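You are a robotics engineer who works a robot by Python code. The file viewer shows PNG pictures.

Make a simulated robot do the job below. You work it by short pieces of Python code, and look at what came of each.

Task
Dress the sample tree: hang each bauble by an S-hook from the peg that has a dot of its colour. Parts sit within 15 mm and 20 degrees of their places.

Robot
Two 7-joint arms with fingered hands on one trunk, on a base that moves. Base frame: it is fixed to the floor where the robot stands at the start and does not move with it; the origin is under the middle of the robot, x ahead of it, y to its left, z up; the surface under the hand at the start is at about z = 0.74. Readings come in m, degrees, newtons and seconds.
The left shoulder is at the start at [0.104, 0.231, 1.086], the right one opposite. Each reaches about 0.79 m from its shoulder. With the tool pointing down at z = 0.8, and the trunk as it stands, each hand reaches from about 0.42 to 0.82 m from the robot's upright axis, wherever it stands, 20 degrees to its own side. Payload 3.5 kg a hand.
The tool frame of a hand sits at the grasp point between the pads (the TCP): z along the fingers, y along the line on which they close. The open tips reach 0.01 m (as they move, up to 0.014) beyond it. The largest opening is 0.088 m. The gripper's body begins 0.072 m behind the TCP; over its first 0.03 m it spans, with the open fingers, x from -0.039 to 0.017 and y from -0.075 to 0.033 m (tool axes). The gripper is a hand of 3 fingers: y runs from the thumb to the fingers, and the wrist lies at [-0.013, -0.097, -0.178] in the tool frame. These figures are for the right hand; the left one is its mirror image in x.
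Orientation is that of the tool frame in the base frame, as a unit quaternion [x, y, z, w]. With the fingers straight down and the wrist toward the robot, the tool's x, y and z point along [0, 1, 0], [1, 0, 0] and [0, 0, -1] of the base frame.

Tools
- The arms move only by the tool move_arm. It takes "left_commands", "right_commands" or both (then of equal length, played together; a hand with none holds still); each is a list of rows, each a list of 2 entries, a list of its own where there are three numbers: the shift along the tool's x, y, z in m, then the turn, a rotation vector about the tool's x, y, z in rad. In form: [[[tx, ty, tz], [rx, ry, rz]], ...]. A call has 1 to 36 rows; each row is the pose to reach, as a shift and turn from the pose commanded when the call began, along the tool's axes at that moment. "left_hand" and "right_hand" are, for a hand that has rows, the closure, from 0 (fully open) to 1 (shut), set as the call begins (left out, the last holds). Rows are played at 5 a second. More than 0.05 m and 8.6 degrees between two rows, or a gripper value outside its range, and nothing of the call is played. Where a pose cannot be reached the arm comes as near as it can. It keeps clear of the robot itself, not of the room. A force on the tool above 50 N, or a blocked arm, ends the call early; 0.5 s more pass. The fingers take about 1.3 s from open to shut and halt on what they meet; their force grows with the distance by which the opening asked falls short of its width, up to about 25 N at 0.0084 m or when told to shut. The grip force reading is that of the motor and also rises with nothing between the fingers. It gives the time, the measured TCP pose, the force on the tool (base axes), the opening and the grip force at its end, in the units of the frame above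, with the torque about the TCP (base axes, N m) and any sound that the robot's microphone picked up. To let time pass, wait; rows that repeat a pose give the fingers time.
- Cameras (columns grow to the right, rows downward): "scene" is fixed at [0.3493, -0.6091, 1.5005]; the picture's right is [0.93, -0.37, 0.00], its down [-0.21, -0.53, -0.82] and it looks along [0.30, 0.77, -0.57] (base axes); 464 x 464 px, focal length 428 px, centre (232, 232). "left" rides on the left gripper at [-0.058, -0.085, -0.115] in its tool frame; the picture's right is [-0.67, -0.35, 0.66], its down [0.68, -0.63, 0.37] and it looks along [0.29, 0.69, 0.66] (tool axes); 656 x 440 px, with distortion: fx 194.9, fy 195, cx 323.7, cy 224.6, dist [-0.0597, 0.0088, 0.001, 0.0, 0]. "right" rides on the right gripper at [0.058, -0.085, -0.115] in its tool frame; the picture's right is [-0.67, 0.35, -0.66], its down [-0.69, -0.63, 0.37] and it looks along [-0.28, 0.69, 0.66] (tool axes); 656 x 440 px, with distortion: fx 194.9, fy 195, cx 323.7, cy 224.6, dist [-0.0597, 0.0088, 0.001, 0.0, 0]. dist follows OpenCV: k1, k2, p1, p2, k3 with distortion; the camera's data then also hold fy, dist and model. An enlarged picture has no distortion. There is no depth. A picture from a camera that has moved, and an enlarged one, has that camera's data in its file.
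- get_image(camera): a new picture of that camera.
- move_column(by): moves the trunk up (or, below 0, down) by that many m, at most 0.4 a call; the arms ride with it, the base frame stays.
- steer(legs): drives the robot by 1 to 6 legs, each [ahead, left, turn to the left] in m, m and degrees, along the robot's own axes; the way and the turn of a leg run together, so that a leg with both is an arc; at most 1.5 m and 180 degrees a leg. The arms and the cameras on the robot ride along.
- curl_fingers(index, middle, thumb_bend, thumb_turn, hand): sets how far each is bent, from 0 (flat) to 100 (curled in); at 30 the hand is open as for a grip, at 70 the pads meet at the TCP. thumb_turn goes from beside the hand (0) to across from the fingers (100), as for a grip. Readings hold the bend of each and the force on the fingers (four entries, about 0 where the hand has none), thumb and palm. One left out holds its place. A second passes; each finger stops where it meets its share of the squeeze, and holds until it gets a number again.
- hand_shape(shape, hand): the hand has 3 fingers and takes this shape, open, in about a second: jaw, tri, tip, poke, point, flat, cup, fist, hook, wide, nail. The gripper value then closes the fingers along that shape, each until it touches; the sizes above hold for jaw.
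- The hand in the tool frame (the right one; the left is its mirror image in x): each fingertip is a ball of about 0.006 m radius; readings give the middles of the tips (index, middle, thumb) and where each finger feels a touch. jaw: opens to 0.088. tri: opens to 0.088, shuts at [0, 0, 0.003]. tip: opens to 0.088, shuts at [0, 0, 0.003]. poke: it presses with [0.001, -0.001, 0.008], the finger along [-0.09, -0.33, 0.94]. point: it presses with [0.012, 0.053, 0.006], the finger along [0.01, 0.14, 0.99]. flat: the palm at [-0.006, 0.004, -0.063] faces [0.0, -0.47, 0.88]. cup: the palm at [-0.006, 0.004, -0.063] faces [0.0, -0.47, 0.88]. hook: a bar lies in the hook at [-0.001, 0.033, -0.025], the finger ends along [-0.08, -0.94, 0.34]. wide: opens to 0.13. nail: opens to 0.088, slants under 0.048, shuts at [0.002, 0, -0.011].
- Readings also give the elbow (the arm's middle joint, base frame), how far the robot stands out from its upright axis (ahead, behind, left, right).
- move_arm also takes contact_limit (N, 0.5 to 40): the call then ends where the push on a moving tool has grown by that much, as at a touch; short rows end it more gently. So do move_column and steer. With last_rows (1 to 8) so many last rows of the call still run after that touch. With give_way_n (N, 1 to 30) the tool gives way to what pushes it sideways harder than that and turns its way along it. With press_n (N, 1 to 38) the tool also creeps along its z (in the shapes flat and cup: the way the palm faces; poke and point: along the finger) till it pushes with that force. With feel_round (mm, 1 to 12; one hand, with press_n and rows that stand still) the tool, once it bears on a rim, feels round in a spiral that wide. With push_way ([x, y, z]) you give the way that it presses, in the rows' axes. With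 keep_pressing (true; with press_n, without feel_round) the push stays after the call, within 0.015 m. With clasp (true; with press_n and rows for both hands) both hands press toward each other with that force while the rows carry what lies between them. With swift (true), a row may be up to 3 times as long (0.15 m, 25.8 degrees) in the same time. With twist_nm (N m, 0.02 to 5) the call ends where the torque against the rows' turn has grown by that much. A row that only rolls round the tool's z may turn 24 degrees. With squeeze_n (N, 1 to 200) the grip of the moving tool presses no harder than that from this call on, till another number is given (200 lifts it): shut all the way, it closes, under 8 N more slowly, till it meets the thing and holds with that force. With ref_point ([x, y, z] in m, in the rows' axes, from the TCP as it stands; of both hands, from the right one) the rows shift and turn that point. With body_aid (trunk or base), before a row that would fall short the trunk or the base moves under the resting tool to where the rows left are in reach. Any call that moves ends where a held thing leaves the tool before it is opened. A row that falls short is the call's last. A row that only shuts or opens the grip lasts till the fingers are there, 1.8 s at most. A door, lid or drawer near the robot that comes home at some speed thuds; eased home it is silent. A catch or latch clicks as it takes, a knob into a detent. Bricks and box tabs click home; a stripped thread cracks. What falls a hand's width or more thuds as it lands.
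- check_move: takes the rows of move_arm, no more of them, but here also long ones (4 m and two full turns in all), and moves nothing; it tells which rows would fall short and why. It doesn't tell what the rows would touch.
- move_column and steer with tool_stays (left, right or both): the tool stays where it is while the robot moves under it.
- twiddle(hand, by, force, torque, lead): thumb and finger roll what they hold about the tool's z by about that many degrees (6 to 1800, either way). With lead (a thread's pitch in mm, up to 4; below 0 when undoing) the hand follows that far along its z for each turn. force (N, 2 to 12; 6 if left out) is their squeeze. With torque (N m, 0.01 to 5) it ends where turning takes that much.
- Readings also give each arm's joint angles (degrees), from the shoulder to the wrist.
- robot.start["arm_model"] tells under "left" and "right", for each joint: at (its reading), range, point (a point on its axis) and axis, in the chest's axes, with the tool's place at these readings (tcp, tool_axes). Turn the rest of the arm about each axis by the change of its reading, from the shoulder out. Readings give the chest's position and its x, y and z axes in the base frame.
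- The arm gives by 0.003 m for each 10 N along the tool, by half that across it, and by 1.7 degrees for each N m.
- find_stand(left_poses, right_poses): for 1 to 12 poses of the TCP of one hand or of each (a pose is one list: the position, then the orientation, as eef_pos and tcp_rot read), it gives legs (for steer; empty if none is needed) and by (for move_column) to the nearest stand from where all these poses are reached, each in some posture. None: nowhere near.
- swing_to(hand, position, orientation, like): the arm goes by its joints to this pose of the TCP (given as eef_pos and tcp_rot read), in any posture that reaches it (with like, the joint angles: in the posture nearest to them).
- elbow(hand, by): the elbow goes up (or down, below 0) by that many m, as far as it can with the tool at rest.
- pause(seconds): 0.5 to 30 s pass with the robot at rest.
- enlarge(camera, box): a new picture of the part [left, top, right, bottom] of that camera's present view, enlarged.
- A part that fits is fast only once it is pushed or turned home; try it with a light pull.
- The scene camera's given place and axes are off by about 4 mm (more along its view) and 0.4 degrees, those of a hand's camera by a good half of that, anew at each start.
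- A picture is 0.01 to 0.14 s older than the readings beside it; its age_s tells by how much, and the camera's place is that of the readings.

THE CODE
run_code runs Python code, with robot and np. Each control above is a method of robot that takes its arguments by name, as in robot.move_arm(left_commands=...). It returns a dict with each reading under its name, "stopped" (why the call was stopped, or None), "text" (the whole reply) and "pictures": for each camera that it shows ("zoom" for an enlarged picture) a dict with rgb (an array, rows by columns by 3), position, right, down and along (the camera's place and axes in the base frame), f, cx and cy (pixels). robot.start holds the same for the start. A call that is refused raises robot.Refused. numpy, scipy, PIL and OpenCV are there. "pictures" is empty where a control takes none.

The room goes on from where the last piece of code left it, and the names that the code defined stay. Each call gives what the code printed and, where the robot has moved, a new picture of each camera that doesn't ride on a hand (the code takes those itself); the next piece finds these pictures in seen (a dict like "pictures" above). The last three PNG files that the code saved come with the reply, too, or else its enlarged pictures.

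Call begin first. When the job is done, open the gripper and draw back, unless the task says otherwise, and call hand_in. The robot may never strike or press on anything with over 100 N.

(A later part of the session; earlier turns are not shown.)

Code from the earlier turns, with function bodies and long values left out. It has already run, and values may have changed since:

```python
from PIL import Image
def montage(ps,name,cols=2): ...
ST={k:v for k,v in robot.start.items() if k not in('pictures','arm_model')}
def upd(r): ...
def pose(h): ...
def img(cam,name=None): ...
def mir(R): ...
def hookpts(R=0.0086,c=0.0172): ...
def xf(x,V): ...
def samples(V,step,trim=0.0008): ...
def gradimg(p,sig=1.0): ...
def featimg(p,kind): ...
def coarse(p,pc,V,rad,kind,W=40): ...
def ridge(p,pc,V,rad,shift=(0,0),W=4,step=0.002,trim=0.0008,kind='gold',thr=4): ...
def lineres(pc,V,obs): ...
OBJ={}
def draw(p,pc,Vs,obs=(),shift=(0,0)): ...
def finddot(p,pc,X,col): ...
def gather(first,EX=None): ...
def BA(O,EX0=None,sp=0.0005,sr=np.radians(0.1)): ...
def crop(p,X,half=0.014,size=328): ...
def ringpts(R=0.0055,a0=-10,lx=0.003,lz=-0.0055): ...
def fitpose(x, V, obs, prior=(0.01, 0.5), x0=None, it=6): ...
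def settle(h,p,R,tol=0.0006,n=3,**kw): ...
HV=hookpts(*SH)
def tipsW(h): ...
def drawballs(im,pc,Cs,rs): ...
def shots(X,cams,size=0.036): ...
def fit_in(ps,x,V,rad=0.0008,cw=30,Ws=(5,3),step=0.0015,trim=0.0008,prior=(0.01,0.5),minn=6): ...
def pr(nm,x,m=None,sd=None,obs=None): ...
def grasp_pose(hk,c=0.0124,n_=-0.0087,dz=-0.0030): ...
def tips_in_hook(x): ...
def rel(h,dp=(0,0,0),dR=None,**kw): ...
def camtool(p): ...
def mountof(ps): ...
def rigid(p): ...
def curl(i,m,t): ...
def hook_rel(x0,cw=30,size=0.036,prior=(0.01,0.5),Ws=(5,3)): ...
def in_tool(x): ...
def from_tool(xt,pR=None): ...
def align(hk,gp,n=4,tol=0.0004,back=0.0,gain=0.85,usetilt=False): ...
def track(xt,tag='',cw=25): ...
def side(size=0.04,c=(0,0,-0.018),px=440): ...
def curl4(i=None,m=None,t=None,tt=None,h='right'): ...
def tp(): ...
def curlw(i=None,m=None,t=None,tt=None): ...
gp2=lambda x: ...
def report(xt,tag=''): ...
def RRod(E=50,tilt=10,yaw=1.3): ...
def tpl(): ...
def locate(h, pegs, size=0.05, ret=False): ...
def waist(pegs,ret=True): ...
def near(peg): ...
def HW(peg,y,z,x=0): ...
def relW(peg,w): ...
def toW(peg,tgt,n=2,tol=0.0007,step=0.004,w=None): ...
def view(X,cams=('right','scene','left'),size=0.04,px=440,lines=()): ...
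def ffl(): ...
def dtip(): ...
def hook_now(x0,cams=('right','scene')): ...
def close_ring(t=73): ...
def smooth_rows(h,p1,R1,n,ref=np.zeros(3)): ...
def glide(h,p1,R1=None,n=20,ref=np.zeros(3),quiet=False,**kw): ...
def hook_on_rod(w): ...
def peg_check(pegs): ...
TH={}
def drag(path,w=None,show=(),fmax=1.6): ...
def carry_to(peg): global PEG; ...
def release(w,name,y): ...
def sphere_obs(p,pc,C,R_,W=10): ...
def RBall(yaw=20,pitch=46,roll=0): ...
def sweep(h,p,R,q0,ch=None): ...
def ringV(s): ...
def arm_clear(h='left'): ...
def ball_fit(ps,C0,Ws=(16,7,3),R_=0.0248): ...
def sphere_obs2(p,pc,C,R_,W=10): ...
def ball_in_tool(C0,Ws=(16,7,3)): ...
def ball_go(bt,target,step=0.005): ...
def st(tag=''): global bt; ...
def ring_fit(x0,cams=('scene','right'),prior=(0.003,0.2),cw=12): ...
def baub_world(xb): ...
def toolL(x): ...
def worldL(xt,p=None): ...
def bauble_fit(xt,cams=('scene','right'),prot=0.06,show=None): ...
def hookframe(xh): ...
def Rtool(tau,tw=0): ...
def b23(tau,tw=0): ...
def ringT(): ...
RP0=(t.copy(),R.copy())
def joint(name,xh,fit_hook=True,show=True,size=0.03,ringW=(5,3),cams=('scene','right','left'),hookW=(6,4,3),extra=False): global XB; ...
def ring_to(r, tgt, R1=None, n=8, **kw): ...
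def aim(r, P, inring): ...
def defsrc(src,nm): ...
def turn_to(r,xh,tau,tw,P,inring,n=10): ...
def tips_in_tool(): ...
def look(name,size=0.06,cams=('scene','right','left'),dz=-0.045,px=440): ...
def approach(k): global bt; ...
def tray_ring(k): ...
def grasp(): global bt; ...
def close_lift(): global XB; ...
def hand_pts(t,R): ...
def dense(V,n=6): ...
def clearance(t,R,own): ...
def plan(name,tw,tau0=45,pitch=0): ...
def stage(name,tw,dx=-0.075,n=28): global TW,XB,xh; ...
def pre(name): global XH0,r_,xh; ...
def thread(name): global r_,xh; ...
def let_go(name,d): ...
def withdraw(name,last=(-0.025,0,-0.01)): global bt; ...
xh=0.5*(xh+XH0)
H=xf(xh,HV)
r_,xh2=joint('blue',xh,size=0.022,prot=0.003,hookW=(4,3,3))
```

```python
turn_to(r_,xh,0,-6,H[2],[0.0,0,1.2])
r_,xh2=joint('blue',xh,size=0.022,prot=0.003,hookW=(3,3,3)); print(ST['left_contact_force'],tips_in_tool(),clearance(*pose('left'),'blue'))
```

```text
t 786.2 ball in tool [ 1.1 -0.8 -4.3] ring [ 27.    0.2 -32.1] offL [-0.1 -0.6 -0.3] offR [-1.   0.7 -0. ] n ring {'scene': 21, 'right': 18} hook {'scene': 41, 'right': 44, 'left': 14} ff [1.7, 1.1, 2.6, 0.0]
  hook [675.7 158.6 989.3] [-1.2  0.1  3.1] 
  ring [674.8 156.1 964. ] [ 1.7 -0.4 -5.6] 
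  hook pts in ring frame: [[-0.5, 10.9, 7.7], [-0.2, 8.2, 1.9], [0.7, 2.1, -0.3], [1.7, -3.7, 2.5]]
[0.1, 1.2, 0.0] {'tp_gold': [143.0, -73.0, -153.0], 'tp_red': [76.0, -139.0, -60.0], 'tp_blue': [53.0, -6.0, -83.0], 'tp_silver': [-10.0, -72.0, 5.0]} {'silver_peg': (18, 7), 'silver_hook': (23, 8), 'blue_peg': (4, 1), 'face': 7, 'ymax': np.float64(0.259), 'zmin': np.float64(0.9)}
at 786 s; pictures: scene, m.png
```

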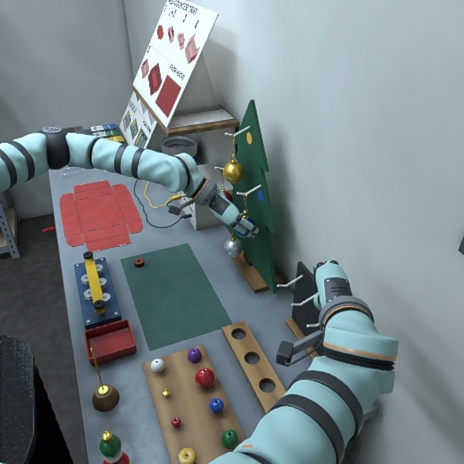

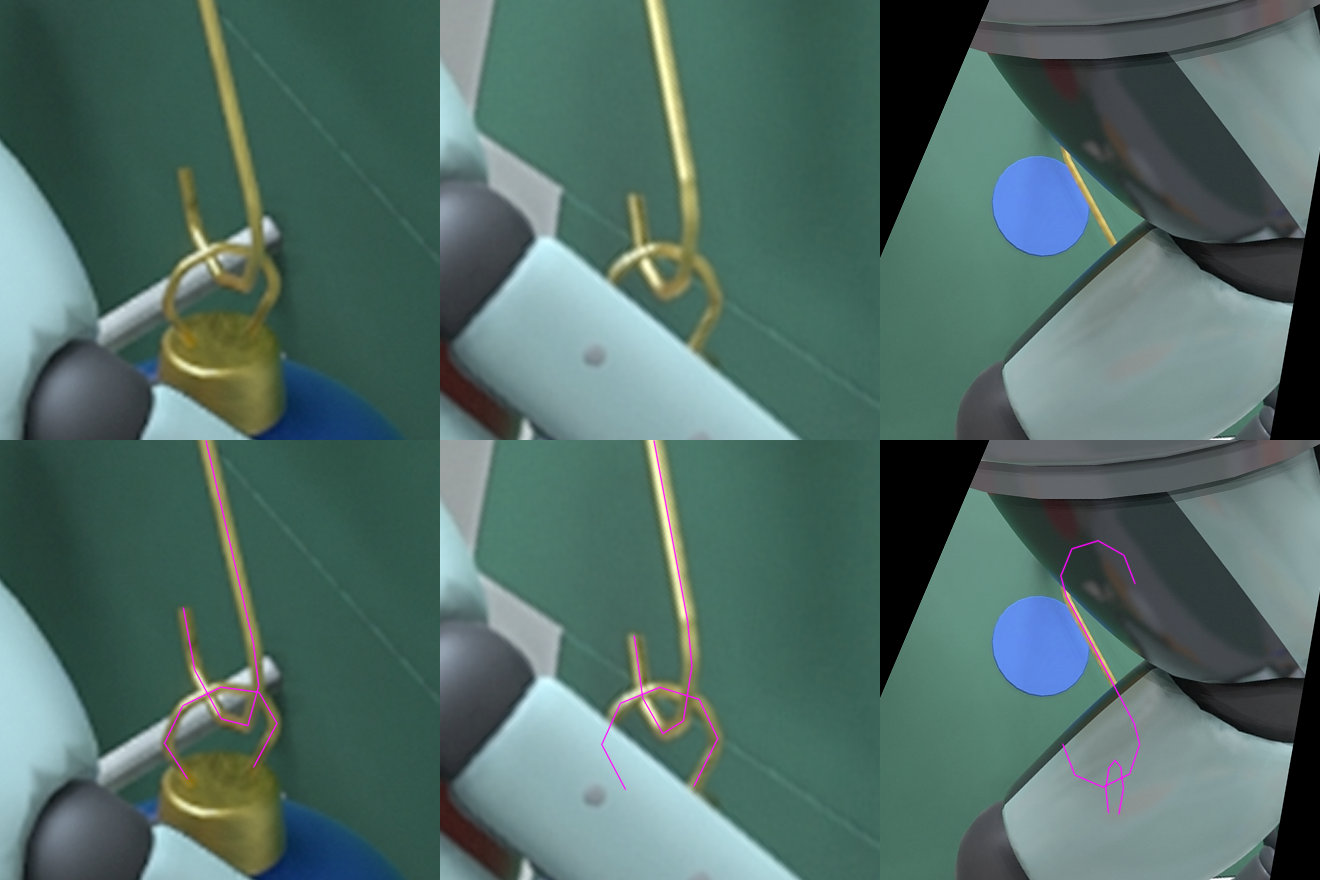

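```python
let_go('blue',[0.0007,0.002,-0.0032])
```

```text
[1.7, 0.8, 2.4, 0.0] [0.1, -0.2, -0.1]
0.47 0.0467 [0.2, 0.1, 0.3, 0.1] [-0.3, -0.3, 0.2] 788.9
0.42 0.0521 [0.0, 0.1, 0.0, 0.0] [-0.5, -0.4, 0.3] 790.3
at 790 s; pictures: scene, m.png
```

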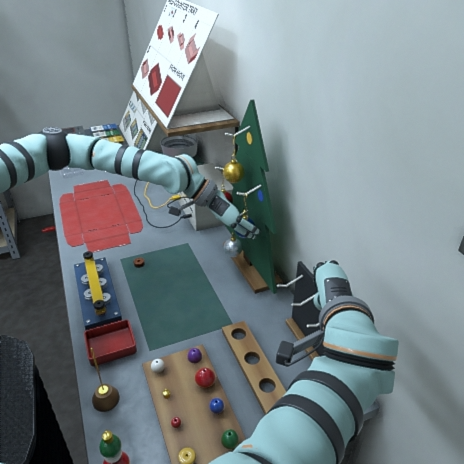

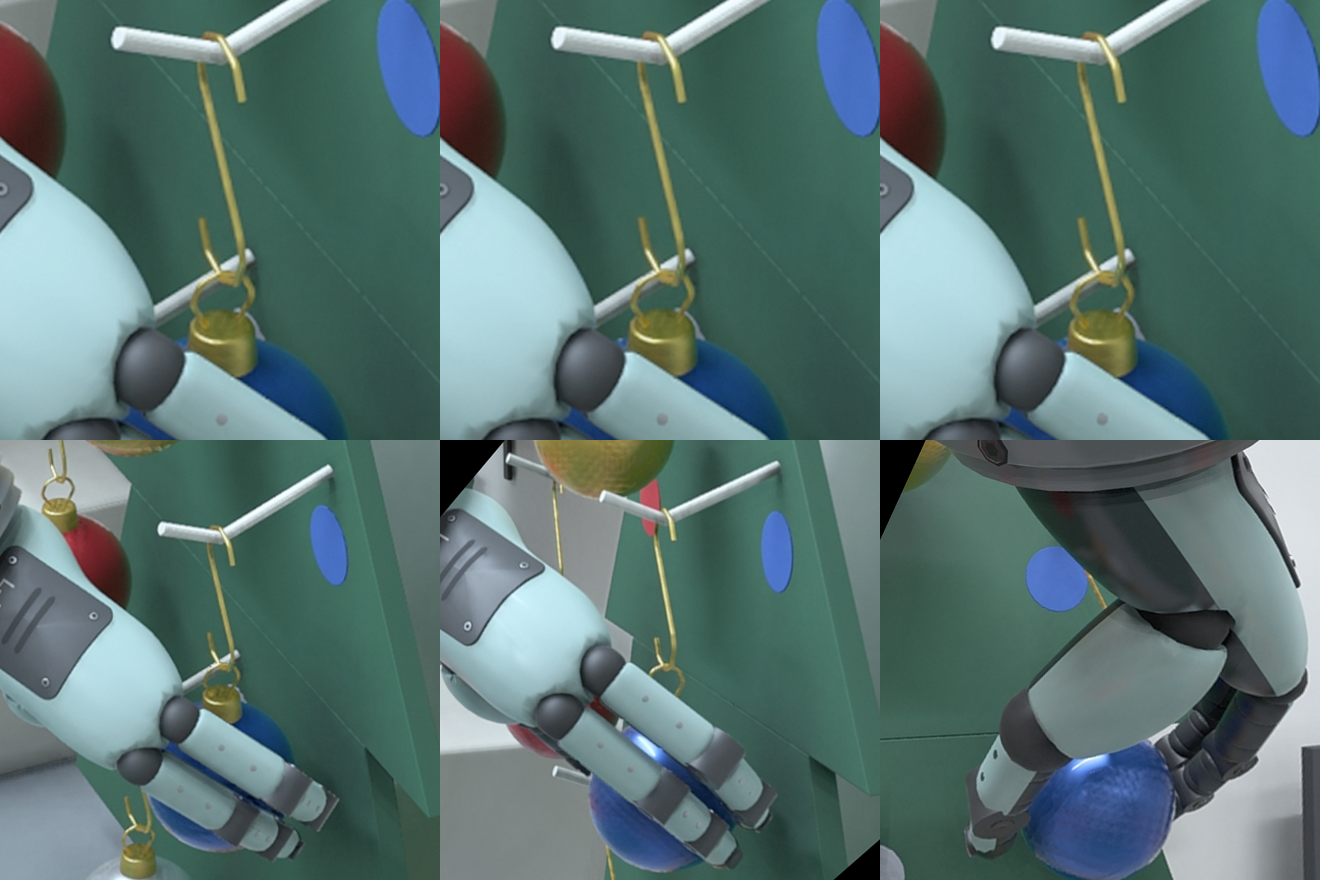

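```python
withdraw('blue')
```

```text
open t 791.9 ball [ 1.  -0.6 -4.5] 0.09 38 ff [0.1, 0.0, 0.0, 0.0] op 0.0593 grip 0.1 bend [43.0, 44.0, 43.0] F [0.1, -0.3, -0.5]
{'blue_peg': (16, 1), 'face': 25, 'ymax': np.float64(0.257), 'zmin': np.float64(0.919)} {'face': 74, 'ymax': np.float64(0.251), 'zmin': np.float64(0.934)}
[0.0, 0.0, 0.0, 0.1] [-0.6, -0.1, 0.6]
[0.0, 0.0, 0.0, 0.0] [-0.1, -0.1, -0.3]
at 797 s; pictures: scene, m.png
```

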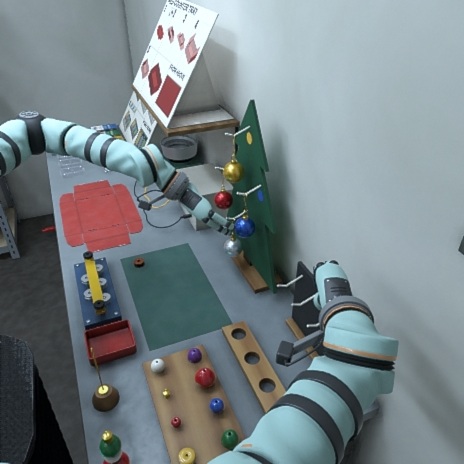

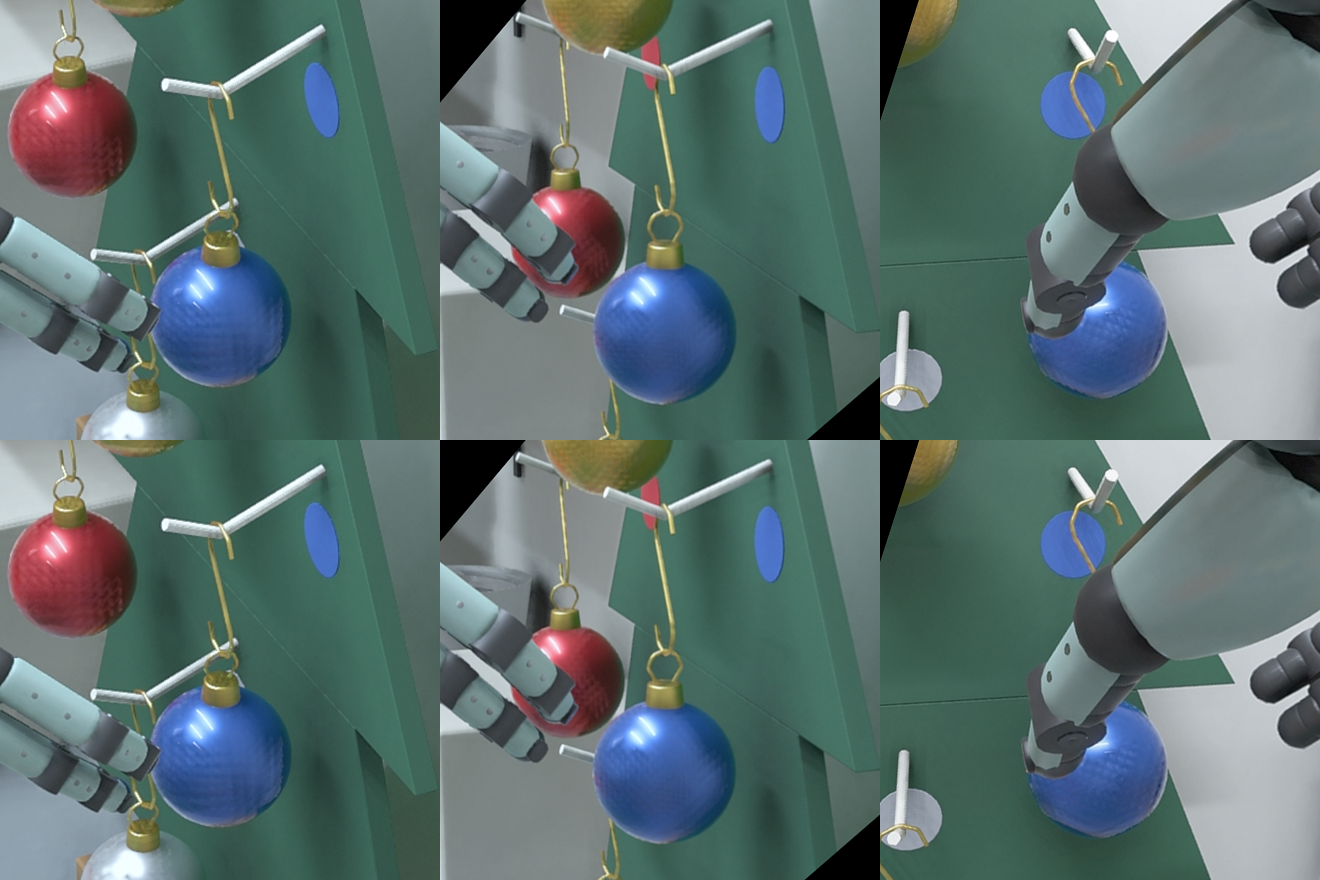

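```python
t,R=pose('left')
glide('left',t+[-0.07,-0.02,0.02],R,n=8,quiet=True)
glide('left',np.array([0.49,0.09,1.08]),RBall(10,36),n=16); print(arm_clear())
glide('right',RP0[0]+[0,0,0.03],RP0[1],n=20); print(arm_clear('right'))
z=[[[0,0,0],[0,0,0]]]*8
upd(robot.move_arm(left_commands=z,right_commands=z,left_hand=0,right_hand=0,squeeze_n=200))
print(ST['left_opening'],ST['right_opening'],ST['left_contact_force'],ST['right_contact_force'])
l=img('left'); Image.fromarray(l['rgb']).resize((1312,880),Image.BICUBIC).save('h.png')
ims,S=view(np.array([0.674,0.227,0.96]),cams=('scene','left'),size=0.2,px=660); montage(ims,'m.png',2)
```

```text
left pos [0.4883 0.0891 1.0802] z [ 0.796  0.136 -0.59 ] y [ 0.169 -0.986  0.001] F [-1.0, -1.2, -0.4] open 0.0593 grip 0.1 q [77.9, 88.8, -51.9, 138.8, 71.1, -53.1, 5.1] stopped None t 802.6
   elbow [0.2102, 0.4202, 1.187]
{'stick': np.float64(0.339), 'toy': np.float64(0.454)}
right pos [ 0.5298 -0.4301  1.0097] z [ 0.446  0.456 -0.77 ] y [0.54  0.549 0.638] F [-0.1, -0.5, 0.0] open 0.0072 grip 0.1 q [63.0, 103.2, -72.5, 102.8, 13.6, 36.1, 58.6] stopped None t 807.5
   elbow [0.1366, -0.6096, 1.1929]
{'stick': np.float64(0.409), 'toy': np.float64(0.328)}
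0.08 0.0799 [0.9, 0.6, 0.4] [0.3, 0.1, -0.1]
at 815 s; pictures: scene, h.png, m.png
```

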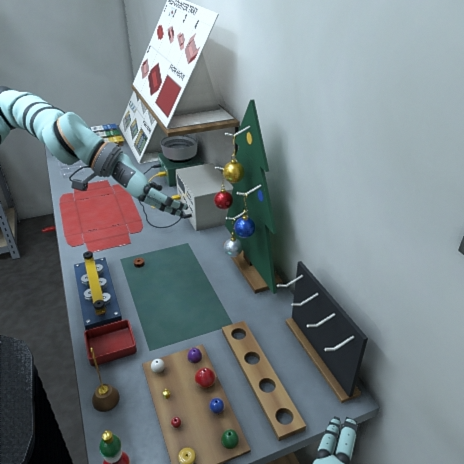

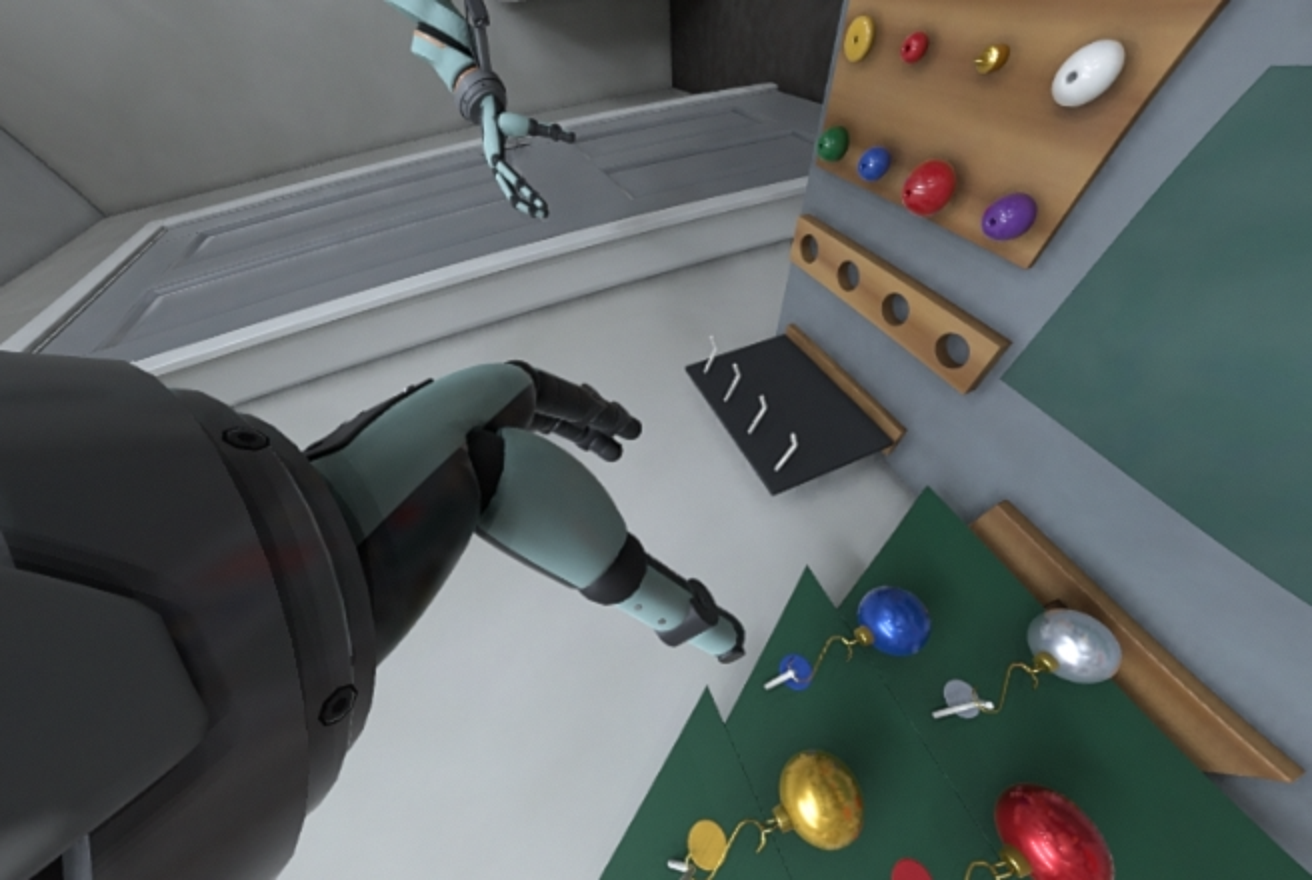

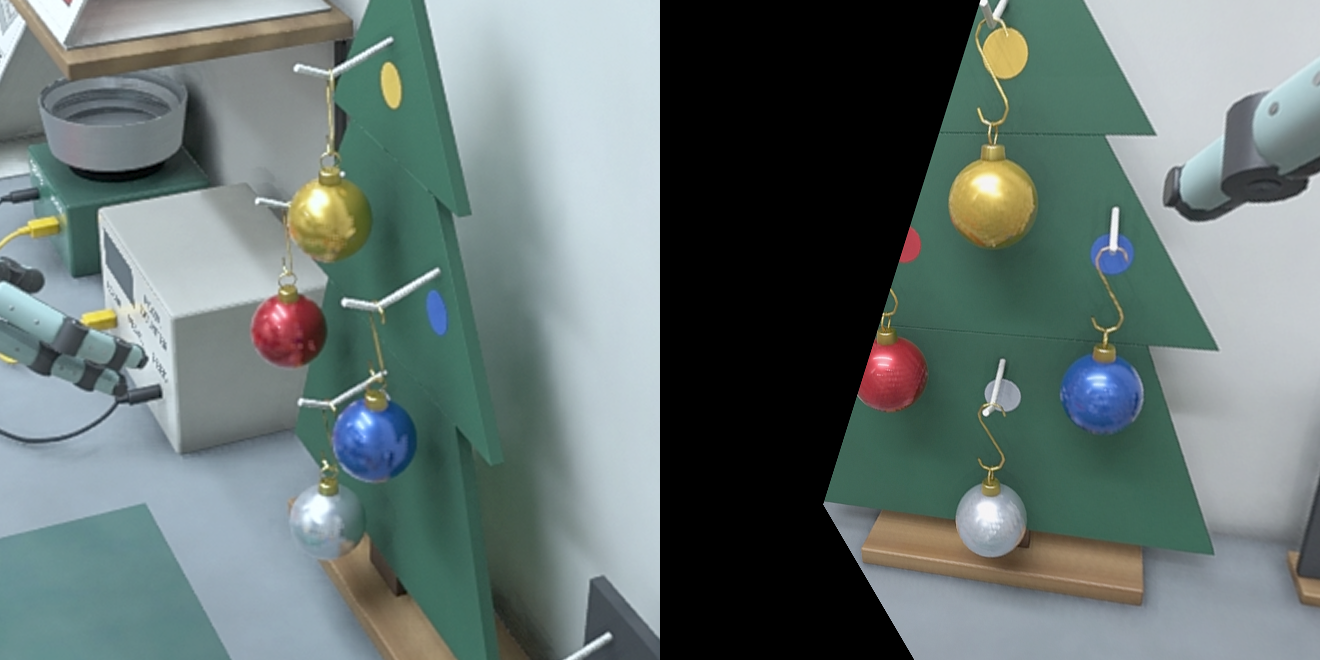

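```python
glide('left',np.array([0.47,0.20,1.10]),RBall(32,30),n=16); print(arm_clear())
def balls_now():
    out={}
    for k in TH:
        c0=OBJ['tp_'+k][1]-[0,0,0.0895]; S=shots(c0,['scene','left'],0.04)
        if 'left' in S: rigid(S['left'])
        out[k]=ball_fit(list(S.values()),c0,(8,4,3))[0]
    return out
a=balls_now(); upd(robot.pause(seconds=10.2)); b=balls_now()
for k in a: print(k,'ball rel. peg bend',((b[k]-OBJ['tp_'+k][1])*1e3).round(1),'change',((b[k]-a[k])*1e3).round(1))
ims=[];ims2=[]
for k in ('gold','red','blue','silver'):
    i,_=view(OBJ['tp_'+k][1]+[0,0,-0.045],cams=('left','scene'),size=0.072,px=340); ims.append(i[0]); ims2.append(i[-1])
montage(ims+ims2,'m.png',4)
s0=robot.start['pictures']['scene']['rgb']; s1=img('scene')['rgb']
montage([np.array(Image.fromarray(x).resize((696,696),Image.BICUBIC)) for x in (s0,s1)],'s.png',2)
print(ST['left_opening'],ST['right_opening'])
```

```text
left pos [0.4716 0.2    1.0998] z [ 0.736  0.46  -0.498] y [ 0.53  -0.848  0.001] F [0.0, 0.3, 0.4] open 0.08 grip 0.0 q [41.7, 100.5, -13.8, 144.1, 67.0, -67.1, 20.5] stopped None t 821.1
   elbow [0.1368, 0.444, 1.1872]
{'stick': np.float64(0.378), 'toy': np.float64(0.492)}
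silver ball rel. peg bend [ -0.7   0.1 -88. ] change [ 0.4  1.4 -1.1]
red ball rel. peg bend [  0.1  -0.6 -88.1] change [1.  1.2 0.4]
blue ball rel. peg bend [ -0.1  -0.3 -88.9] change [ 0.5  1.1 -0.8]
gold ball rel. peg bend [ -0.3  -1.4 -88.6] change [-0.2 -0.4  0.3]
0.08 0.0799
at 837 s; pictures: scene, m.png, s.png
```

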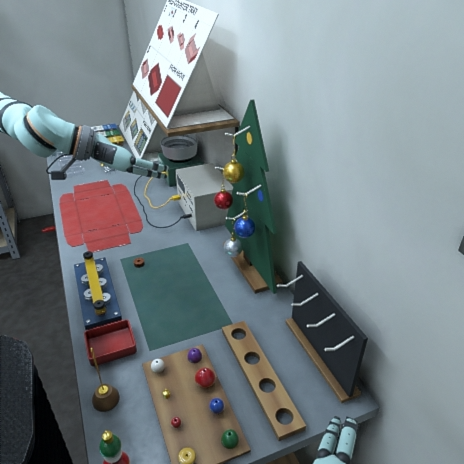

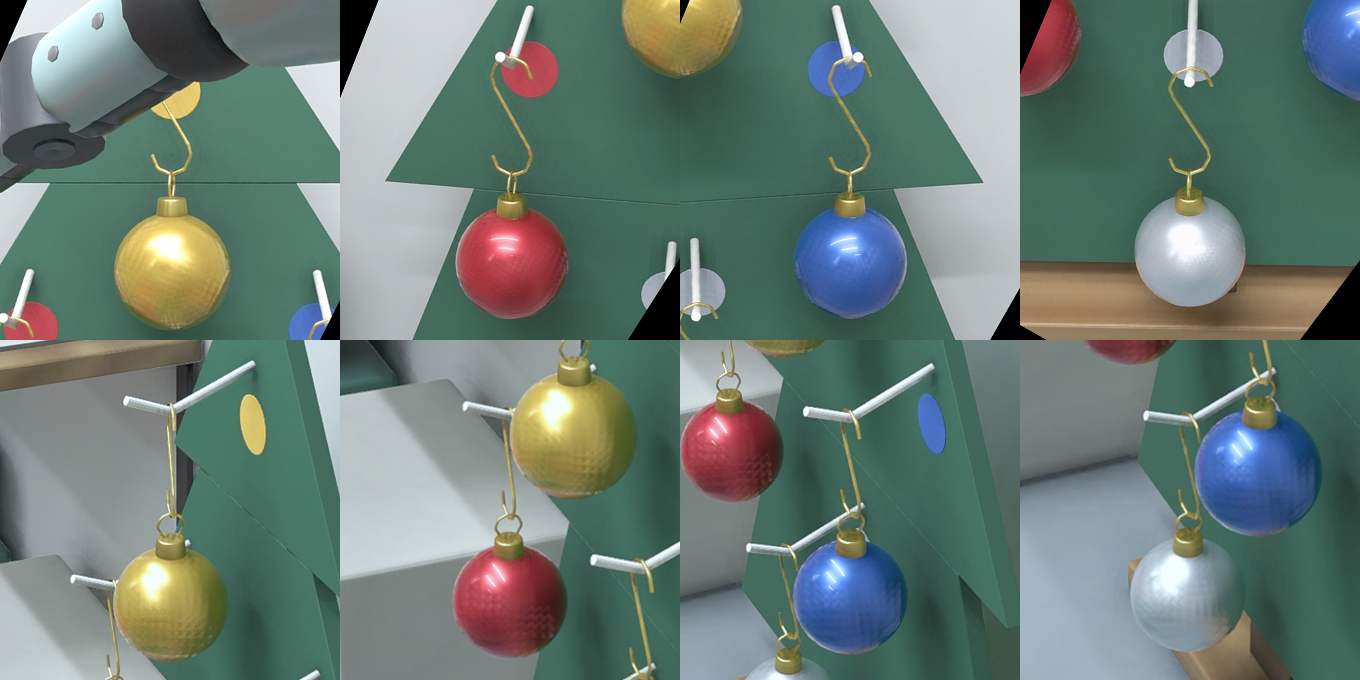

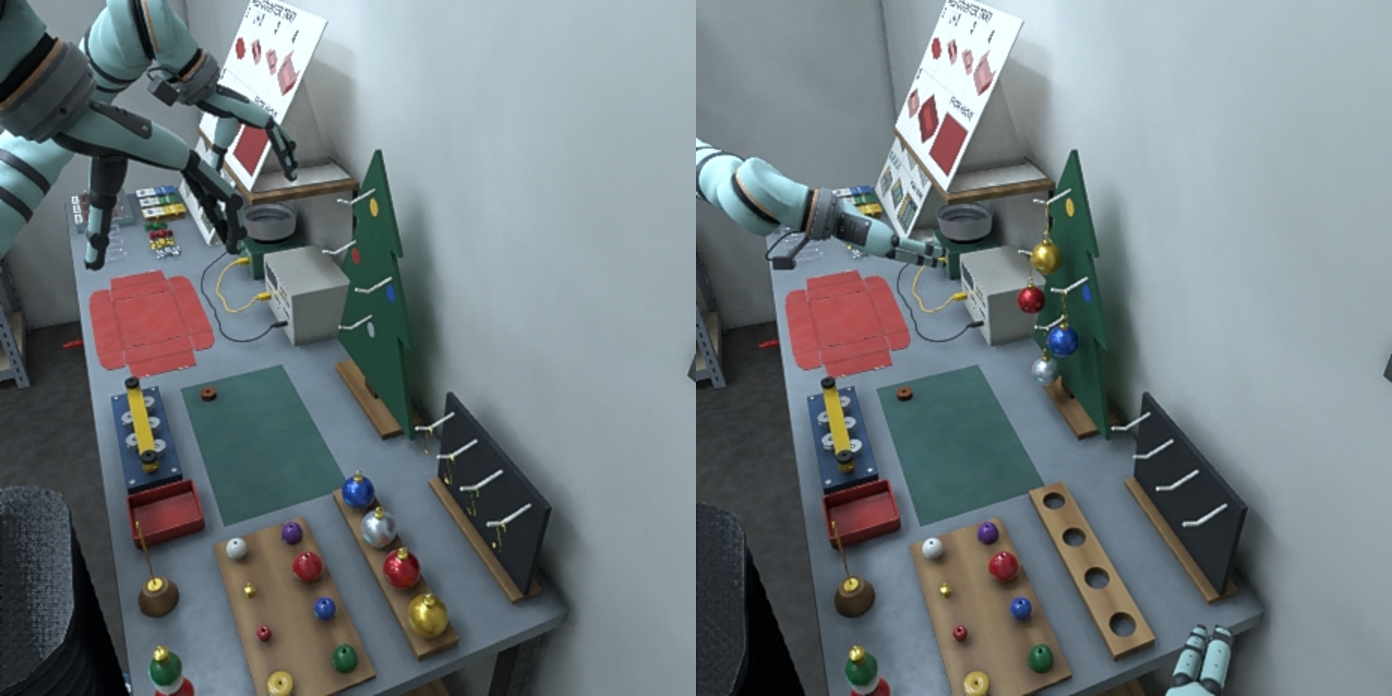

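Request:
hand_in()

```text
Handed in.
```

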